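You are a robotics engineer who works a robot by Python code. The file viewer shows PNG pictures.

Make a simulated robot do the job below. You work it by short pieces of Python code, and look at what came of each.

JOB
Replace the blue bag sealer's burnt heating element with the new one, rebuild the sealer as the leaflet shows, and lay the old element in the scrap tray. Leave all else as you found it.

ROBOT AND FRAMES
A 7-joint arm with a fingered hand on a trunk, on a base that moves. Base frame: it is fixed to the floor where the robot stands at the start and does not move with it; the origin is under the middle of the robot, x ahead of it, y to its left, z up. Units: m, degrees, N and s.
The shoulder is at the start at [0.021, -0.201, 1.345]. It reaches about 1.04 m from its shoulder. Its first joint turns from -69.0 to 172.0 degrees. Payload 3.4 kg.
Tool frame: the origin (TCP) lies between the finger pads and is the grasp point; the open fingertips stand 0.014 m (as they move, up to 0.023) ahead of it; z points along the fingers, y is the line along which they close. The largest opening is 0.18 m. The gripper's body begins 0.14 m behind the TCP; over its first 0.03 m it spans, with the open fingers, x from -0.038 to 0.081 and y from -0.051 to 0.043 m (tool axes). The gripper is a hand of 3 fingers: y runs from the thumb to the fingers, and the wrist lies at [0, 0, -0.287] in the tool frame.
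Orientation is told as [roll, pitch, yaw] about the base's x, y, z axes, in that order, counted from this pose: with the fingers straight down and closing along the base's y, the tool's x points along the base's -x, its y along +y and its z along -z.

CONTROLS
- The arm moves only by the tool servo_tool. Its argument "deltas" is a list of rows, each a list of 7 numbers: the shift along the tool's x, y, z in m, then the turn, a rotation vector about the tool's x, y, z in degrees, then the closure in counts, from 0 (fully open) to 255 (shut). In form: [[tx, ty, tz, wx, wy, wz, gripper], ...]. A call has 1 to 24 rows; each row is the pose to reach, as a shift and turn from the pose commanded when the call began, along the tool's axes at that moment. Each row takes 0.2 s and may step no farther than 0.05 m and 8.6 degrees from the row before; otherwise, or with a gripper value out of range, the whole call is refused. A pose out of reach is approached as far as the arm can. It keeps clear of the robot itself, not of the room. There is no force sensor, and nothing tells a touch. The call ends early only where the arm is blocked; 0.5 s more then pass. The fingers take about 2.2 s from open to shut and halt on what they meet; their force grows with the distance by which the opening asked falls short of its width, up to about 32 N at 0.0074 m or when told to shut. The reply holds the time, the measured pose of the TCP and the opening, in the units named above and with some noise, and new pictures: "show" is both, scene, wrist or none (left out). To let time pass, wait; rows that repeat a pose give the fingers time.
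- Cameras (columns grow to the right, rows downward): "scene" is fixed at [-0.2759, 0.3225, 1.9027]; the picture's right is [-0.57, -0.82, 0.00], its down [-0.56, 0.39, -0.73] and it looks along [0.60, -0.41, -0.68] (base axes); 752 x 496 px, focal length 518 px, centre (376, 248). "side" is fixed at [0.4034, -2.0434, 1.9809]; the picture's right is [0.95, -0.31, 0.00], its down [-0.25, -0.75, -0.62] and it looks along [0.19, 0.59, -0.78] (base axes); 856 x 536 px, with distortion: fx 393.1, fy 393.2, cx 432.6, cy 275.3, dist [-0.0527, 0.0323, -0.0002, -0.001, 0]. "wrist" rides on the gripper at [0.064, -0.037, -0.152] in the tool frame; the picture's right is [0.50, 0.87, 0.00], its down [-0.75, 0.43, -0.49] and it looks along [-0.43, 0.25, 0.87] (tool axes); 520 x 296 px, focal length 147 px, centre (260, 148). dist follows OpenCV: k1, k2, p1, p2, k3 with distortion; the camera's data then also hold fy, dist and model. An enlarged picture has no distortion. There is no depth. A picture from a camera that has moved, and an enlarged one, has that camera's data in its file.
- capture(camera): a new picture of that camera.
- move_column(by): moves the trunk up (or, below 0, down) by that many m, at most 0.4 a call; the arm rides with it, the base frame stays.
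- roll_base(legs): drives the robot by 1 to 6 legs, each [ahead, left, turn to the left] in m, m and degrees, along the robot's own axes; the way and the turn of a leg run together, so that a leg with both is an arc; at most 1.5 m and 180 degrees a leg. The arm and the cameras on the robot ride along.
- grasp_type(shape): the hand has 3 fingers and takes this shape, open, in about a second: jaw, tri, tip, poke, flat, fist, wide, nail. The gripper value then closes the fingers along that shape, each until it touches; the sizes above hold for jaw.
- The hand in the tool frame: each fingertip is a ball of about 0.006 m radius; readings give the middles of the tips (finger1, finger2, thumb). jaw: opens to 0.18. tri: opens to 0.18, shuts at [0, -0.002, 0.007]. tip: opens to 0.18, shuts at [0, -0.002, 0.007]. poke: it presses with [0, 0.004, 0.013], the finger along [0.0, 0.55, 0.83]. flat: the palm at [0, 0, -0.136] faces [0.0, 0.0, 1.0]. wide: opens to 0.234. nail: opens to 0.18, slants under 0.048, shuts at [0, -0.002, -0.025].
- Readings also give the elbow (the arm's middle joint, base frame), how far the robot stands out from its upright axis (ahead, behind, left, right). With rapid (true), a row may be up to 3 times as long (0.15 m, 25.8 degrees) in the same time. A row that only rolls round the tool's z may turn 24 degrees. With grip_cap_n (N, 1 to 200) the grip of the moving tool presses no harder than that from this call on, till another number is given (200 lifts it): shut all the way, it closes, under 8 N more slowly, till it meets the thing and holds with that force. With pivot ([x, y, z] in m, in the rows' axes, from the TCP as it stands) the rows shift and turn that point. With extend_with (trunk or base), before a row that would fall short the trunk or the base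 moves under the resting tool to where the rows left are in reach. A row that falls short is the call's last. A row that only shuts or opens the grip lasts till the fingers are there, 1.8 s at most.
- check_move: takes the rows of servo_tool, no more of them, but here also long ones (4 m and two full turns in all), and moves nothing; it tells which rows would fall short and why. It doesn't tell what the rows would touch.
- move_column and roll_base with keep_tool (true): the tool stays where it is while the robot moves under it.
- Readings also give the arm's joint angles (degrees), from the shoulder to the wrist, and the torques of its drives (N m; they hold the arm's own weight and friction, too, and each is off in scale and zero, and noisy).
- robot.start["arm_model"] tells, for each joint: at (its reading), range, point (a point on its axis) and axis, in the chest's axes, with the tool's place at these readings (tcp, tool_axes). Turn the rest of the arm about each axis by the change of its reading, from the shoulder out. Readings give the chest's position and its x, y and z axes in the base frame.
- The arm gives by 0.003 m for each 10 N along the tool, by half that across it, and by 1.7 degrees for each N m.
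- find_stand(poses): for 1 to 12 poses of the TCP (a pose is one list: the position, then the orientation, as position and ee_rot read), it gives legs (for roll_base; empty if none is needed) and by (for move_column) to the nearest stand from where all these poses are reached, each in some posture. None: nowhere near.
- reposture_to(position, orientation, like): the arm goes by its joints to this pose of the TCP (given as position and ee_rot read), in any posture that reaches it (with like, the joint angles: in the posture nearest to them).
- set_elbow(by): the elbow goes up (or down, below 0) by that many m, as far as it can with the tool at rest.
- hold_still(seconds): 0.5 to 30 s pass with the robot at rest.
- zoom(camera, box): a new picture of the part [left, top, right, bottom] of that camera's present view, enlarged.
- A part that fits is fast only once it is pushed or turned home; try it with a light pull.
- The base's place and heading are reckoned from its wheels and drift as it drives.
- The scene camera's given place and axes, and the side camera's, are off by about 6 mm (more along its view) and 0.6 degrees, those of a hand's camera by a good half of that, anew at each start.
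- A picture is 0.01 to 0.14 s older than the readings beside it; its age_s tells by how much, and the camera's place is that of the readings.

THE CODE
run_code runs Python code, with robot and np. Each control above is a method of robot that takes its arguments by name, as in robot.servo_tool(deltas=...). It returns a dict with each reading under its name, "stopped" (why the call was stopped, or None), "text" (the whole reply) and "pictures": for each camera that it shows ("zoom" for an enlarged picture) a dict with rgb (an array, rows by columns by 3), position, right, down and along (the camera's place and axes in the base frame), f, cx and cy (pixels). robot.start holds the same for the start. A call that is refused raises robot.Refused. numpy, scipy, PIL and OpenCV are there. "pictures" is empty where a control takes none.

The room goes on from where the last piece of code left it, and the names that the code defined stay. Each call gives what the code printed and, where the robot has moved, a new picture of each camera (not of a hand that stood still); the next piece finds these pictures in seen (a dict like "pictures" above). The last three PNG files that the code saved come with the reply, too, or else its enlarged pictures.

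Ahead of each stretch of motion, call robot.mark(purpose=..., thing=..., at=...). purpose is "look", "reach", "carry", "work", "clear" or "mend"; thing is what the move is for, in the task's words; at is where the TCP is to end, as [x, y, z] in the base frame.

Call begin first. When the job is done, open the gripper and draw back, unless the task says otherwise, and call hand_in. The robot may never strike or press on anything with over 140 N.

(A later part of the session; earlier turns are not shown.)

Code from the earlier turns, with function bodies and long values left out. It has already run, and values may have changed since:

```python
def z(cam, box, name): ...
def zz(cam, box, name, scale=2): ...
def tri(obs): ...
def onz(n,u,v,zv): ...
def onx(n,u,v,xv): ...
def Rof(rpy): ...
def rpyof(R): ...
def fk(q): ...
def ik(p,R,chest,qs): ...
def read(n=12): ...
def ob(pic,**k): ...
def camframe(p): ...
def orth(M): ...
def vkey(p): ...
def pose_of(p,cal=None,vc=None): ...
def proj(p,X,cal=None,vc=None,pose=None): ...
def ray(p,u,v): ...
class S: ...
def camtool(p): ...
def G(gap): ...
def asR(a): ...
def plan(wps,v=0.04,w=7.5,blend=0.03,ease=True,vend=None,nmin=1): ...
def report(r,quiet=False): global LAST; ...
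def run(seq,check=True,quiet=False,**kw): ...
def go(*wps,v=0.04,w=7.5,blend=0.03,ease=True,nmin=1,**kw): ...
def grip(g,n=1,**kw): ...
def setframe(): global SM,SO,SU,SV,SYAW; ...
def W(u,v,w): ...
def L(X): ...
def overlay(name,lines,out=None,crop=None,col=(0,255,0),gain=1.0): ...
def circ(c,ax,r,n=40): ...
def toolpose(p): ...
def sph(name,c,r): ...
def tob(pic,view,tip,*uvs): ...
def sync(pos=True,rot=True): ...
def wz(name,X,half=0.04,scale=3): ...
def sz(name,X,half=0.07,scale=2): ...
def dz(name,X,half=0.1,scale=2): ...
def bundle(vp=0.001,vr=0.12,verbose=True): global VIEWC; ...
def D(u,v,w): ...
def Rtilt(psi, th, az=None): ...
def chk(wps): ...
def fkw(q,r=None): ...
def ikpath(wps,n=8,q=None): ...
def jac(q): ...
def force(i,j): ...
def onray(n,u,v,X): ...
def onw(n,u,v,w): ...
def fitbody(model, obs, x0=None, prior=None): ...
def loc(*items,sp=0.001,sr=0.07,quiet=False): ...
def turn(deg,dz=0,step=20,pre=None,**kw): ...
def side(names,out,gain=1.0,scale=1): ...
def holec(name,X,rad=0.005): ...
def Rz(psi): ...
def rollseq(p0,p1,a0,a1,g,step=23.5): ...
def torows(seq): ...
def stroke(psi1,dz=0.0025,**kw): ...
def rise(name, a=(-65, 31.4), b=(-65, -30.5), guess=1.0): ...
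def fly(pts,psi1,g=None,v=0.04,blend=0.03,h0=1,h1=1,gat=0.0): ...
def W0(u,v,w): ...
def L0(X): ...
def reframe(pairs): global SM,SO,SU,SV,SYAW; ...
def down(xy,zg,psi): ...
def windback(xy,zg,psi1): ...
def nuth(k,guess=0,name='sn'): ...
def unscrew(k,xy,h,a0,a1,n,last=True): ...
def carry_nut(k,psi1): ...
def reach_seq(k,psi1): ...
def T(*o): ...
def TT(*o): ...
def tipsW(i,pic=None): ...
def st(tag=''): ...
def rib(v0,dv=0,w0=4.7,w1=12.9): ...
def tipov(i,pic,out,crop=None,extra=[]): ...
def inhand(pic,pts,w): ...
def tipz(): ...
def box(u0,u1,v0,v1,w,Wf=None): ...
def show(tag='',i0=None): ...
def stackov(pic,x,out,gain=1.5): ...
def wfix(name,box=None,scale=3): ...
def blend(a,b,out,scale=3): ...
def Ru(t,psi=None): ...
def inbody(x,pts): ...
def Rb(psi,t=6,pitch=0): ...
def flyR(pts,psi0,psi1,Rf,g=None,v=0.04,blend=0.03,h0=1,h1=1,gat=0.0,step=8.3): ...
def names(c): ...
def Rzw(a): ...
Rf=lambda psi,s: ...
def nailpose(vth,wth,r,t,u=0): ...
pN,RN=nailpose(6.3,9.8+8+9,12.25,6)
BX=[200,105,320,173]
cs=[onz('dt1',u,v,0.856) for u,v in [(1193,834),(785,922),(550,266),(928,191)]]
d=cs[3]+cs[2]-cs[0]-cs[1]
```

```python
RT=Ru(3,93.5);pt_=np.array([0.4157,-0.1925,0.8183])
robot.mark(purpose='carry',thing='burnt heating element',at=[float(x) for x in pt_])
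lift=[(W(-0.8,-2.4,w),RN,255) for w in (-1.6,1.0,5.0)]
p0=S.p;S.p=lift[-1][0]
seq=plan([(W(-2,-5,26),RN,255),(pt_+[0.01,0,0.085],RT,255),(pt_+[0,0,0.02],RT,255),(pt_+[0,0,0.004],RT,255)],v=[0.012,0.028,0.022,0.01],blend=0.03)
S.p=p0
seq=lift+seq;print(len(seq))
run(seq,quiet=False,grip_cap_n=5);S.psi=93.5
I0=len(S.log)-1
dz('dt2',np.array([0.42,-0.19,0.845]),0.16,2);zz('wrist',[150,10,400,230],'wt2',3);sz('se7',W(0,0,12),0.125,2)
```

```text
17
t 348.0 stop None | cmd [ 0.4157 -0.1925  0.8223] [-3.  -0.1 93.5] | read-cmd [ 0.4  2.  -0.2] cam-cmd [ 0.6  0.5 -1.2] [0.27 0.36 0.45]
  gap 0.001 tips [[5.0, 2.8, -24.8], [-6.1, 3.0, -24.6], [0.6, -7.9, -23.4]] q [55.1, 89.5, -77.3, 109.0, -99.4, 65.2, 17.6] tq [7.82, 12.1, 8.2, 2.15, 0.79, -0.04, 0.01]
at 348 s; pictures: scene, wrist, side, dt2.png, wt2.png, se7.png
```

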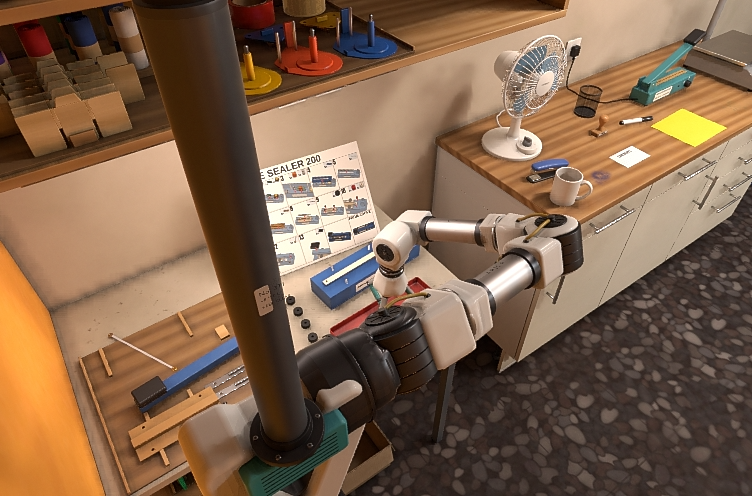

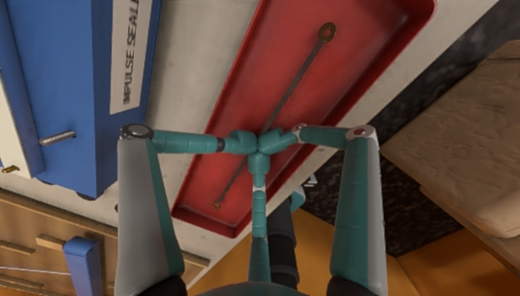

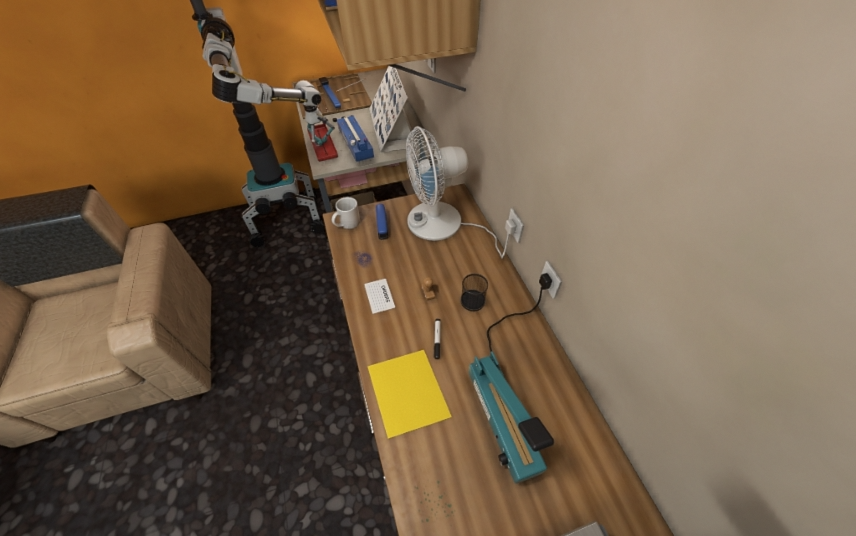

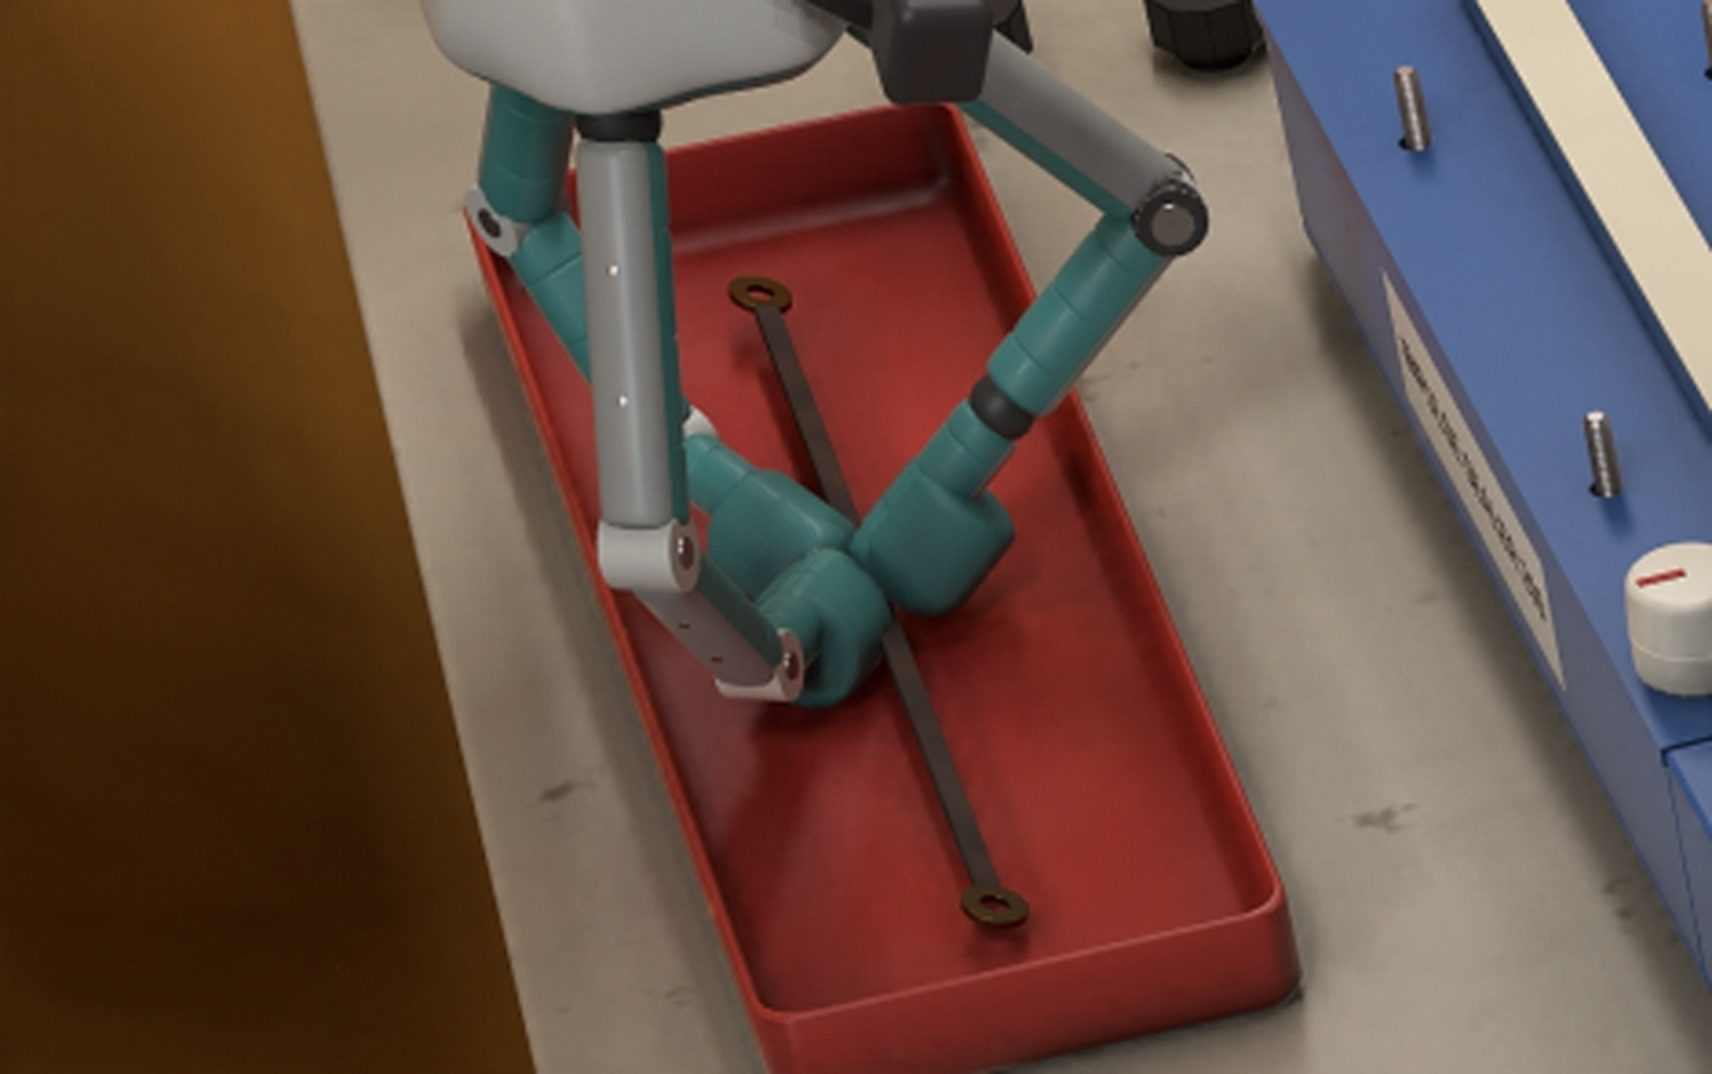

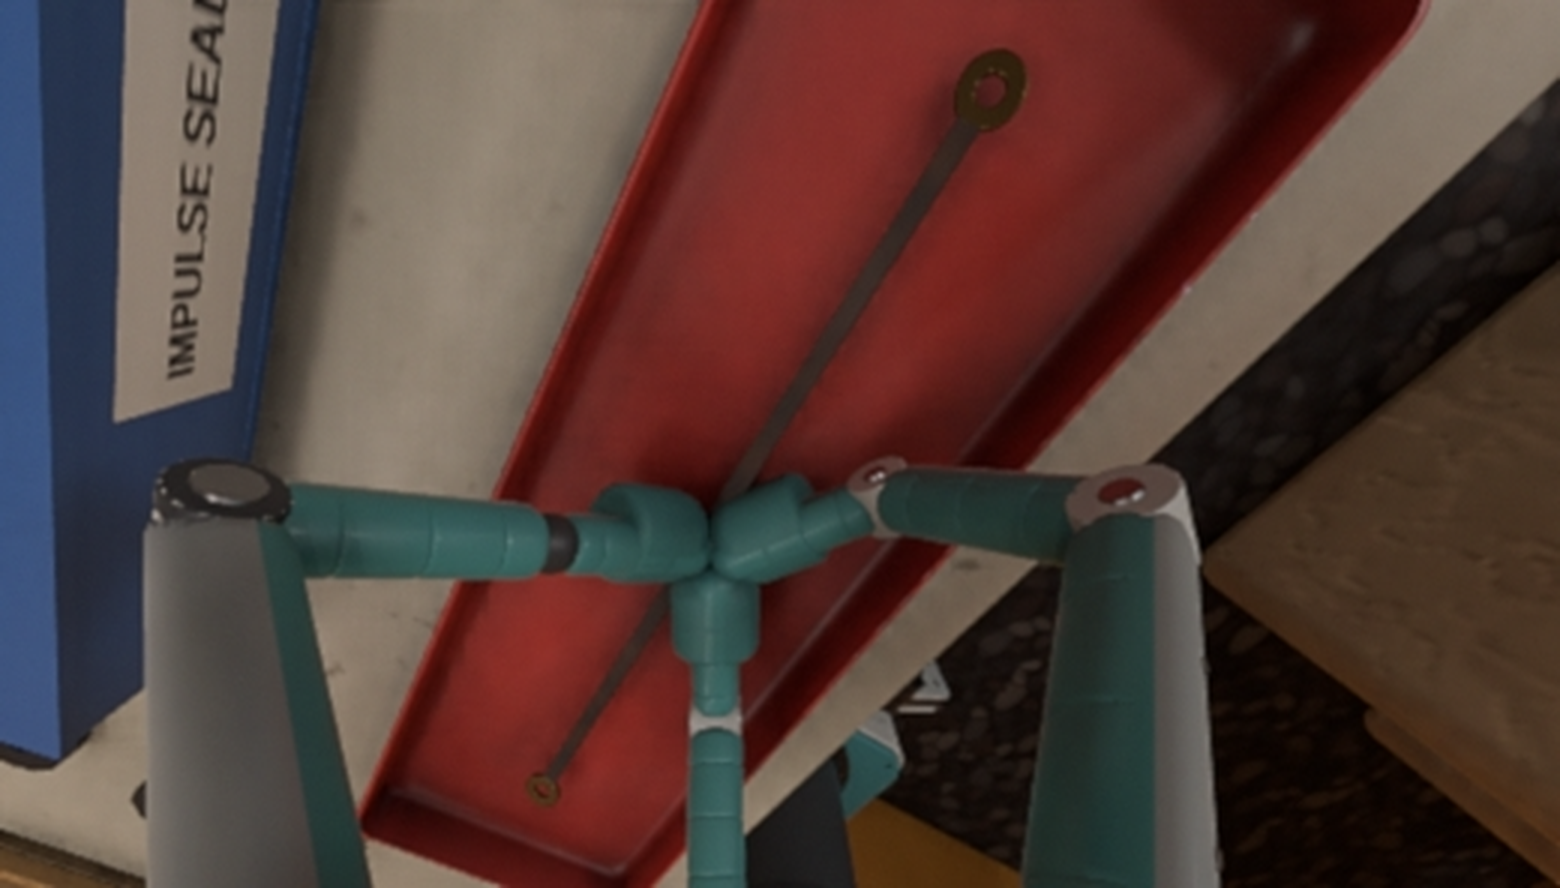

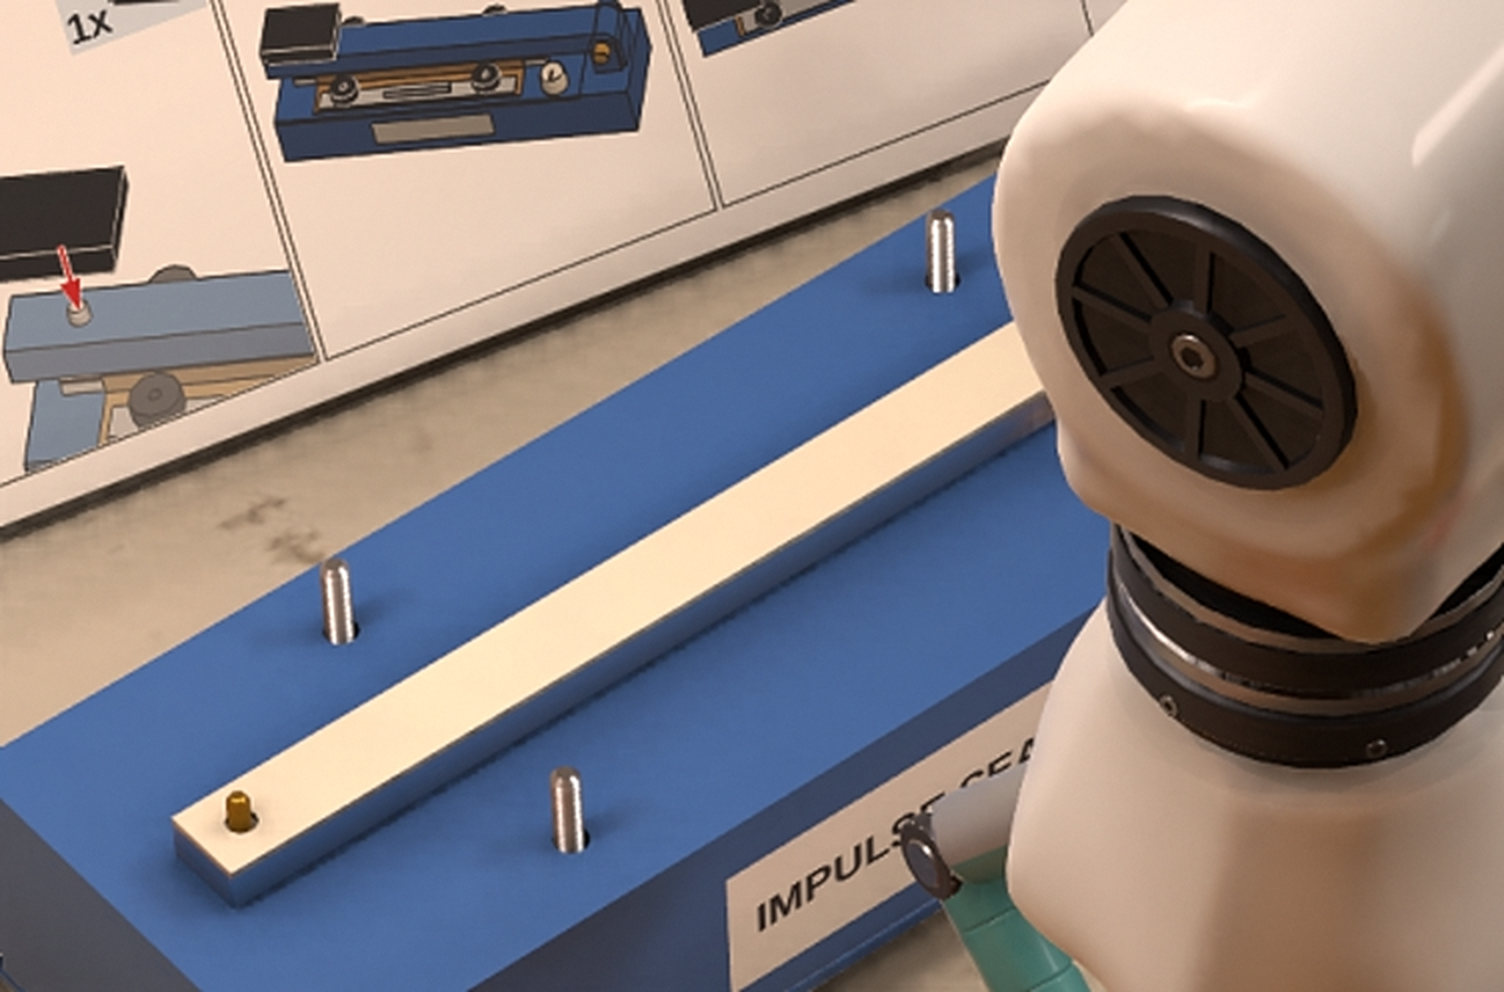

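```python
run([(pt_+[0,0,0.0015],RT,255),(pt_+[0,0,0.0],RT,255)],quiet=True)
show('down')
robot.mark(purpose='clear',thing='burnt heating element',at=[float(x) for x in pt_+[0,0,0.03]])
g=G(0.016)
run([(pt_,RT,g),(pt_+[0,0,0.002],RT,g),(pt_+[0,0,0.012],RT,g),(pt_+[0,0,0.03],RT,g)],quiet=False)
dz('dt3',np.array([0.42,-0.19,0.845]),0.16,2);sz('sn2',np.array([0.675,0.372,0.836]),0.14,2);dz('dn2',np.array([0.675,0.372,0.836]),0.13,2)
```

```text
down t 348.9 cmd [ -32.3 -160.7  -67.5] read [ -33.6 -160.2  -67.4] cam [ -32.8 -160.7  -67.5] [[5.0, 2.8, -24.8], [-6.1, 3.0, -24.6], [0.6, -7.9, -23.4]] [ 0.  -0.  -0.5] 0.001
t 350.7 stop None | cmd [ 0.4157 -0.1925  0.8483] [-3.  -0.1 93.5] | read-cmd [ 0.5  1.6 -0.8] cam-cmd [-1.  -1.1 -1.7] [0.19 0.21 0.49]
  gap 0.0157 tips [[11.8, 6.9, -24.4], [-11.9, 7.2, -24.2], [0.0, -14.2, -25.7]] q [56.2, 91.2, -75.2, 110.8, -97.9, 68.0, 17.4] tq [8.21, 11.69, 8.8, 1.99, 0.98, 0.11, -0.1]
at 351 s; pictures: scene, wrist, side, dt3.png, sn2.png, dn2.png
```

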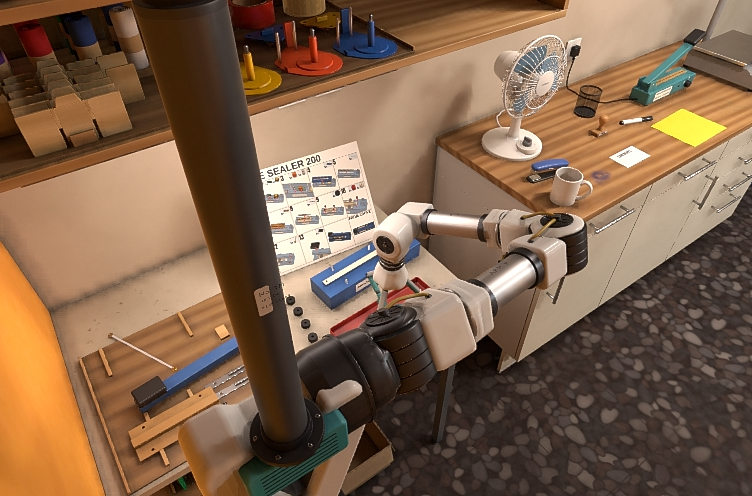

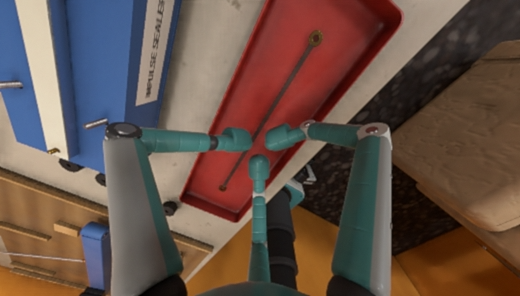

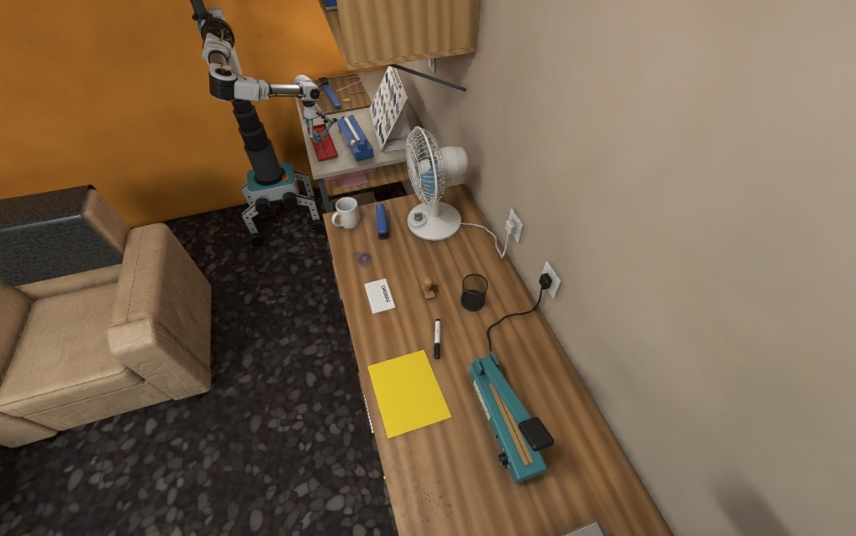

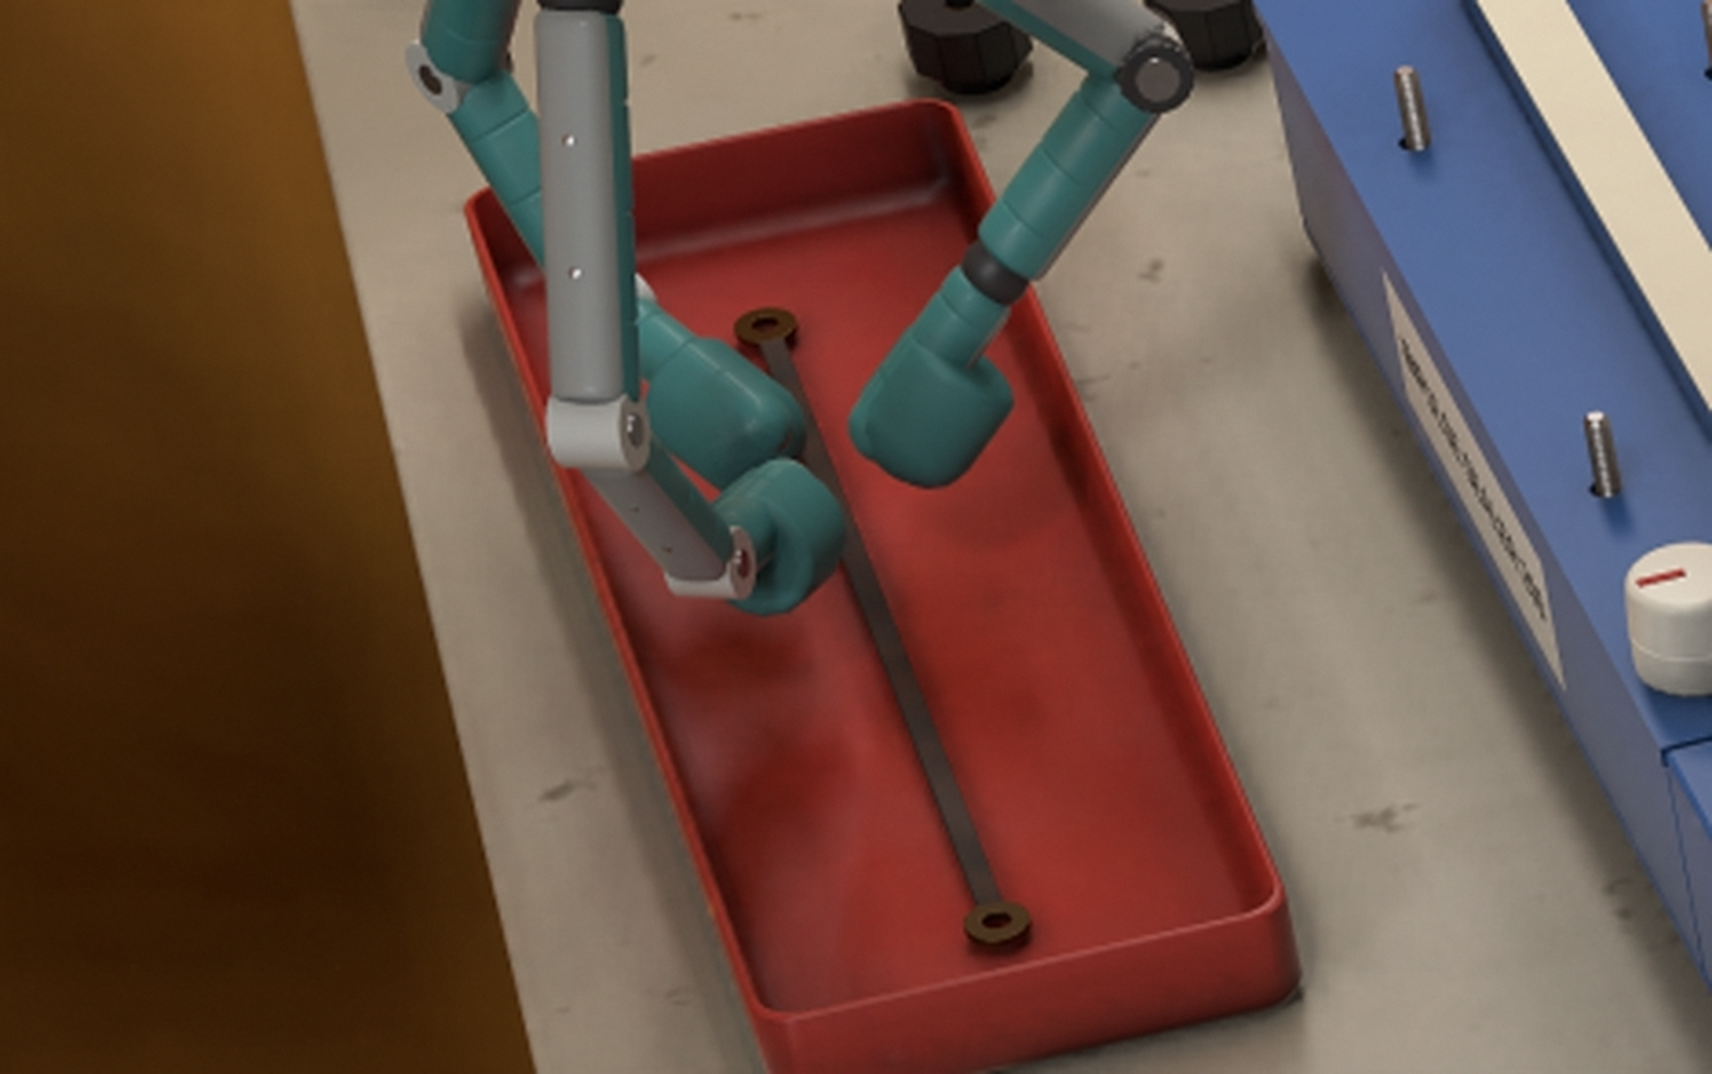

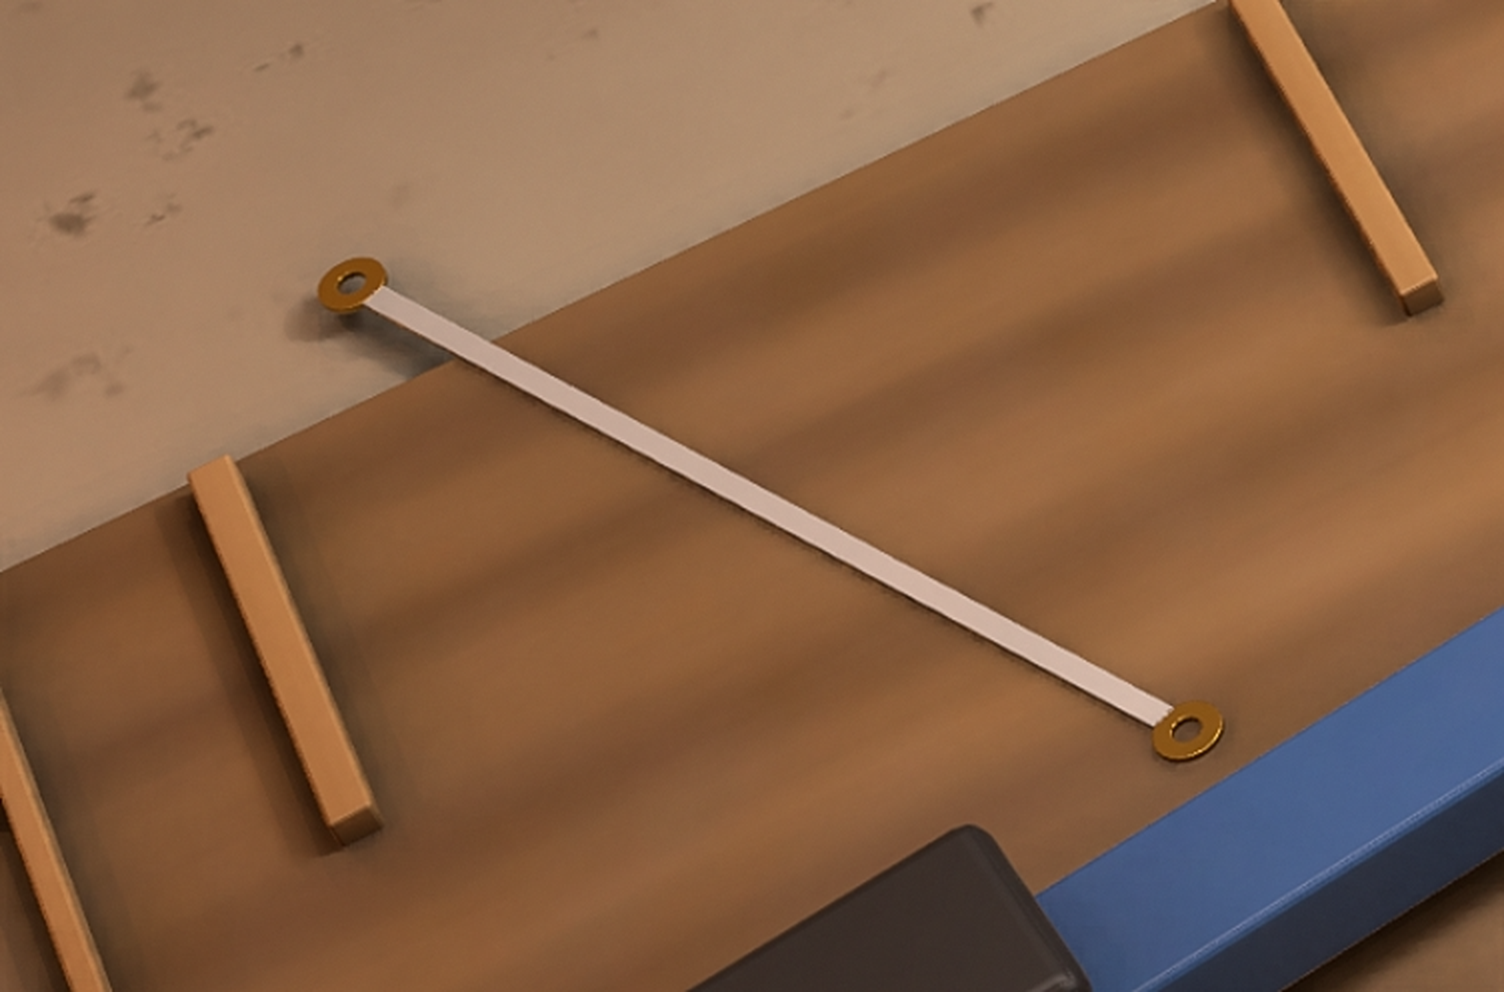

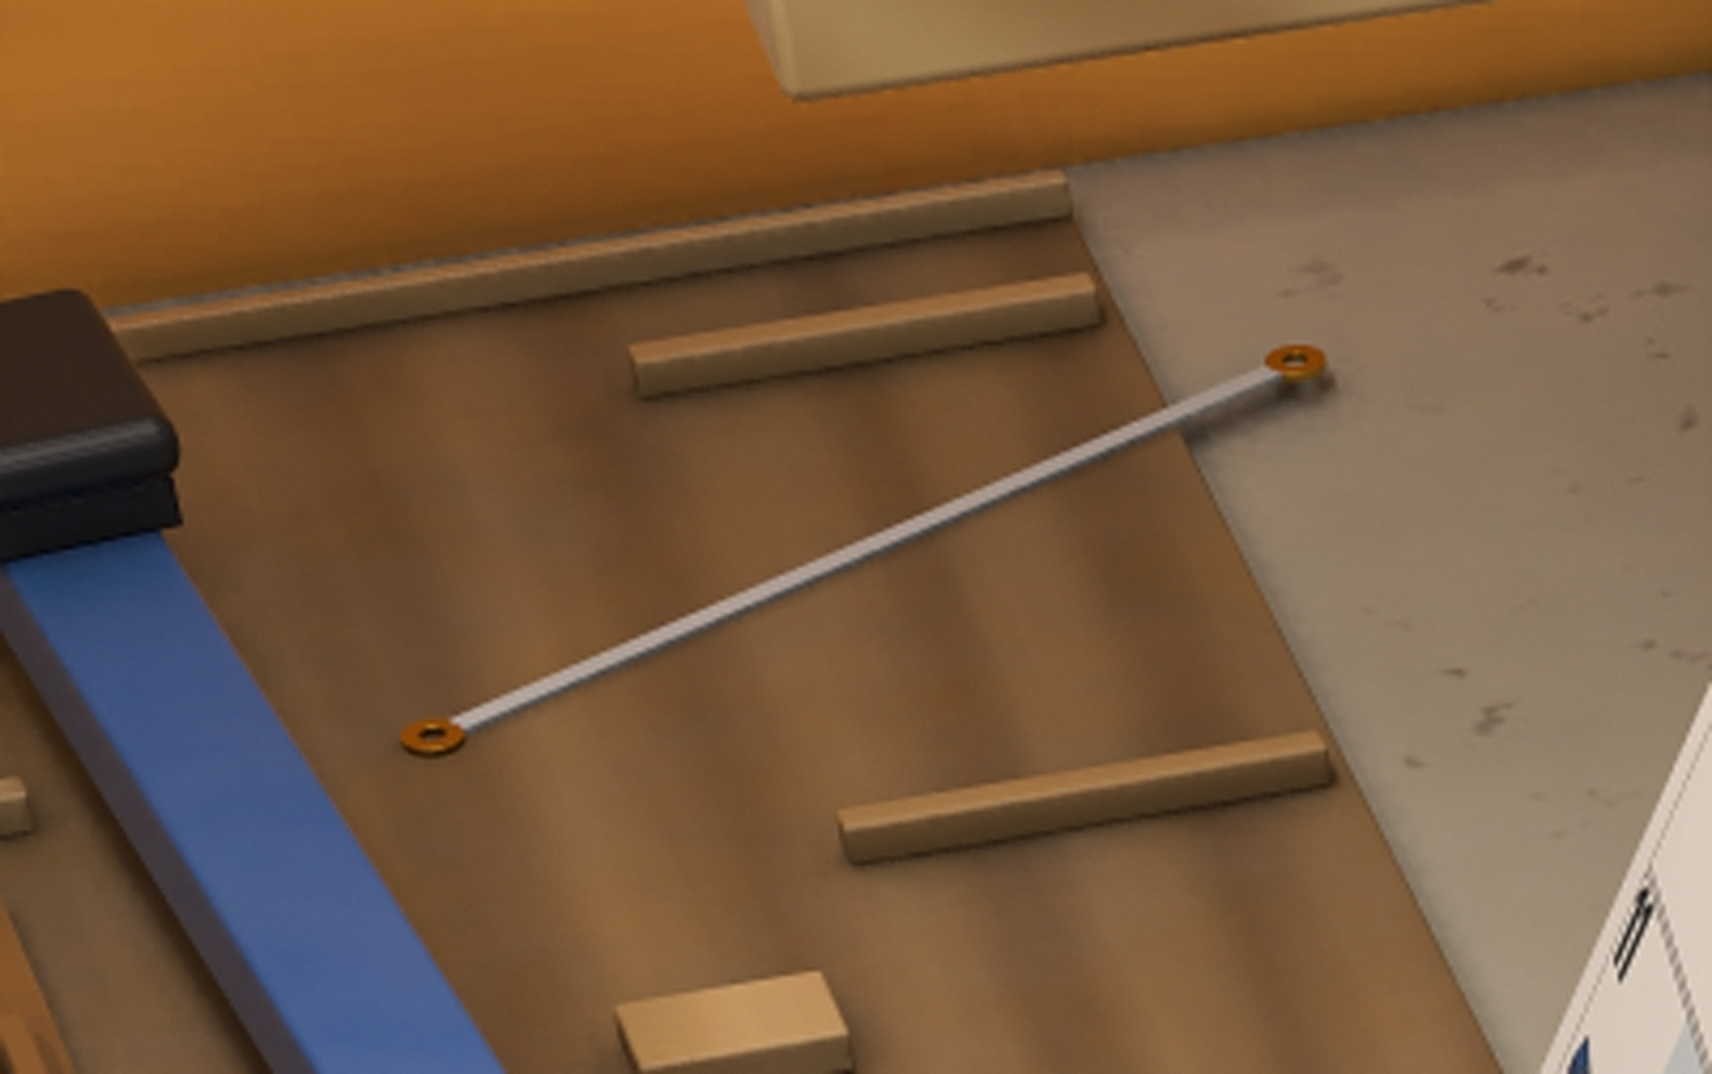

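```python
print('DIP f1',T(('we3',1483,178),('de3',792,697)),'DIP f2',T(('se3',678,892),('de3',572,447)))
print('PIP f1',T(('se5',1228,284),('de5',640,555)) , 'tips then',[L(t).round(1) for t in tipsW(-7,'we3')])
e1=tri([('sn2',352,282),('dn2',1296,359)]);e2=tri([('sn2',1187,729),('dn2',433,735)]);print(e1,e2)
E1,E2=e1[0],e2[0];EC=(E1+E2)/2;EY=np.degrees(np.arctan2(*(E1-E2)[[1,0]]));print(EC,EY,np.linalg.norm(E1-E2))
for n,o in dict(r1end=[('sn2',352,818),('dn2',636,356)],r2end=[('sn2',1420,284),('dn2',846,822)]).items(): print(n,tri(o))
print(len(S.log))
```

```text
DIP f1 (array([ 46.6, -26.8,  26.5]), 0.2) DIP f2 (array([-41. , -38.6,  25.3]), 0.0)
PIP f1 (array([ 58.5, -49.4,  62.4]), 1.1) tips then [array([ 11.1, -13.2,  16.8]), array([-10.9, -14. ,  17.7]), array([-0. ,  5.4, 19.7])]
(array([0.7702, 0.4216, 0.8375]), [6.178564934738335e-05, 6.178564934729985e-05]) (array([0.5787, 0.3226, 0.8374]), [0.00033571270526831185, 0.0003357127052684504])
[0.6745 0.3721 0.8374] 27.35125894631417 0.21563270664020842
r1end (array([0.6422, 0.4525, 0.8426]), [0.0002071448775111411, 0.00020714487751130224])
r2end (array([0.6472, 0.2523, 0.8431]), [3.770731606371155e-05, 3.7707316063877046e-05])
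141
at 351 s; pictures: none, as the robot has not moved
```

```python
RE=Rb(EY,6);ex=np.array([np.cos(np.radians(EY)),np.sin(np.radians(EY)),0]);ey=np.array([-ex[1],ex[0],0])
pE=np.array([EC[0],EC[1],0.8171])+0.0025*ey
print(rpyof(RE),RE[:,2],pE)
g=S.g
seq=flyR([np.array([0.43,-0.15,0.905]),np.array([0.55,0.13,0.915]),pE+[-0.012,-0.02,0.06],pE+[0,0,0.009]],93.5,EY,lambda psi,s:Rb(psi,3+3*s),v=[0.03,0.045,0.04,0.018],blend=0.04,h0=3,h1=3)
print(len(seq));ikpath([(p,R) for p,R,_ in seq[3::4]]+[(pE,RE)],n=3)
robot.mark(purpose='reach',thing='new heating element',at=[float(x) for x in pE.round(4)])
run(seq,quiet=False);S.psi=EY
I0=len(S.log)-1
zz('wrist',[150,10,400,230],'wn3',3);sz('sn3',EC,0.14,2);dz('dn3',EC,0.13,2)
```

```text
[-6.      0.     27.3513] [ 0.048  -0.0928 -0.9945] [0.6733 0.3743 0.8171]
21
[ 0.44  -0.126  0.905] [ 62.  85. -70. 115. -98.  80.  31.] 0.0 elbow [ 0.14 -0.33  1.24]
[0.509 0.034 0.912] [  68.   57.  -70.  111. -105.   93.   70.] 0.0 elbow [ 0.3  -0.26  1.18]
[0.577 0.185 0.906] [  72.   31.  -72.   93. -112.   98.   94.] 0.0 elbow [ 0.41 -0.12  1.16]
[0.645 0.322 0.883] [  74.    6.  -73.   63. -118.   96.  107.] 0.0 elbow [0.45 0.04 1.16]
[0.672 0.373 0.83 ] [  72.   -6.  -73.   42. -122.   90.  108.] 0.0 elbow [0.44 0.12 1.15]
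[0.673 0.374 0.817] [  72.   -7.  -73.   40. -123.   88.  108.] 0.0 elbow [0.43 0.13 1.15]
t 355.2 stop None | cmd [0.6733 0.3743 0.8261] [-6.   0.  27.4] | read-cmd [-0.3  2.3 -1.9] cam-cmd [-1.4  0.8 -1.8] [0.14 0.27 0.17]
  gap 0.0157 tips [[11.8, 6.9, -24.4], [-11.9, 7.2, -24.2], [0.0, -14.2, -25.7]] q [73.6, -6.8, -77.3, 40.6, -118.2, 88.0, 109.1] tq [24.35, -2.81, 6.04, 3.68, 0.8, 0.04, -0.07]
at 355 s; pictures: scene, wrist, side, wn3.png, sn3.png, dn3.png
```

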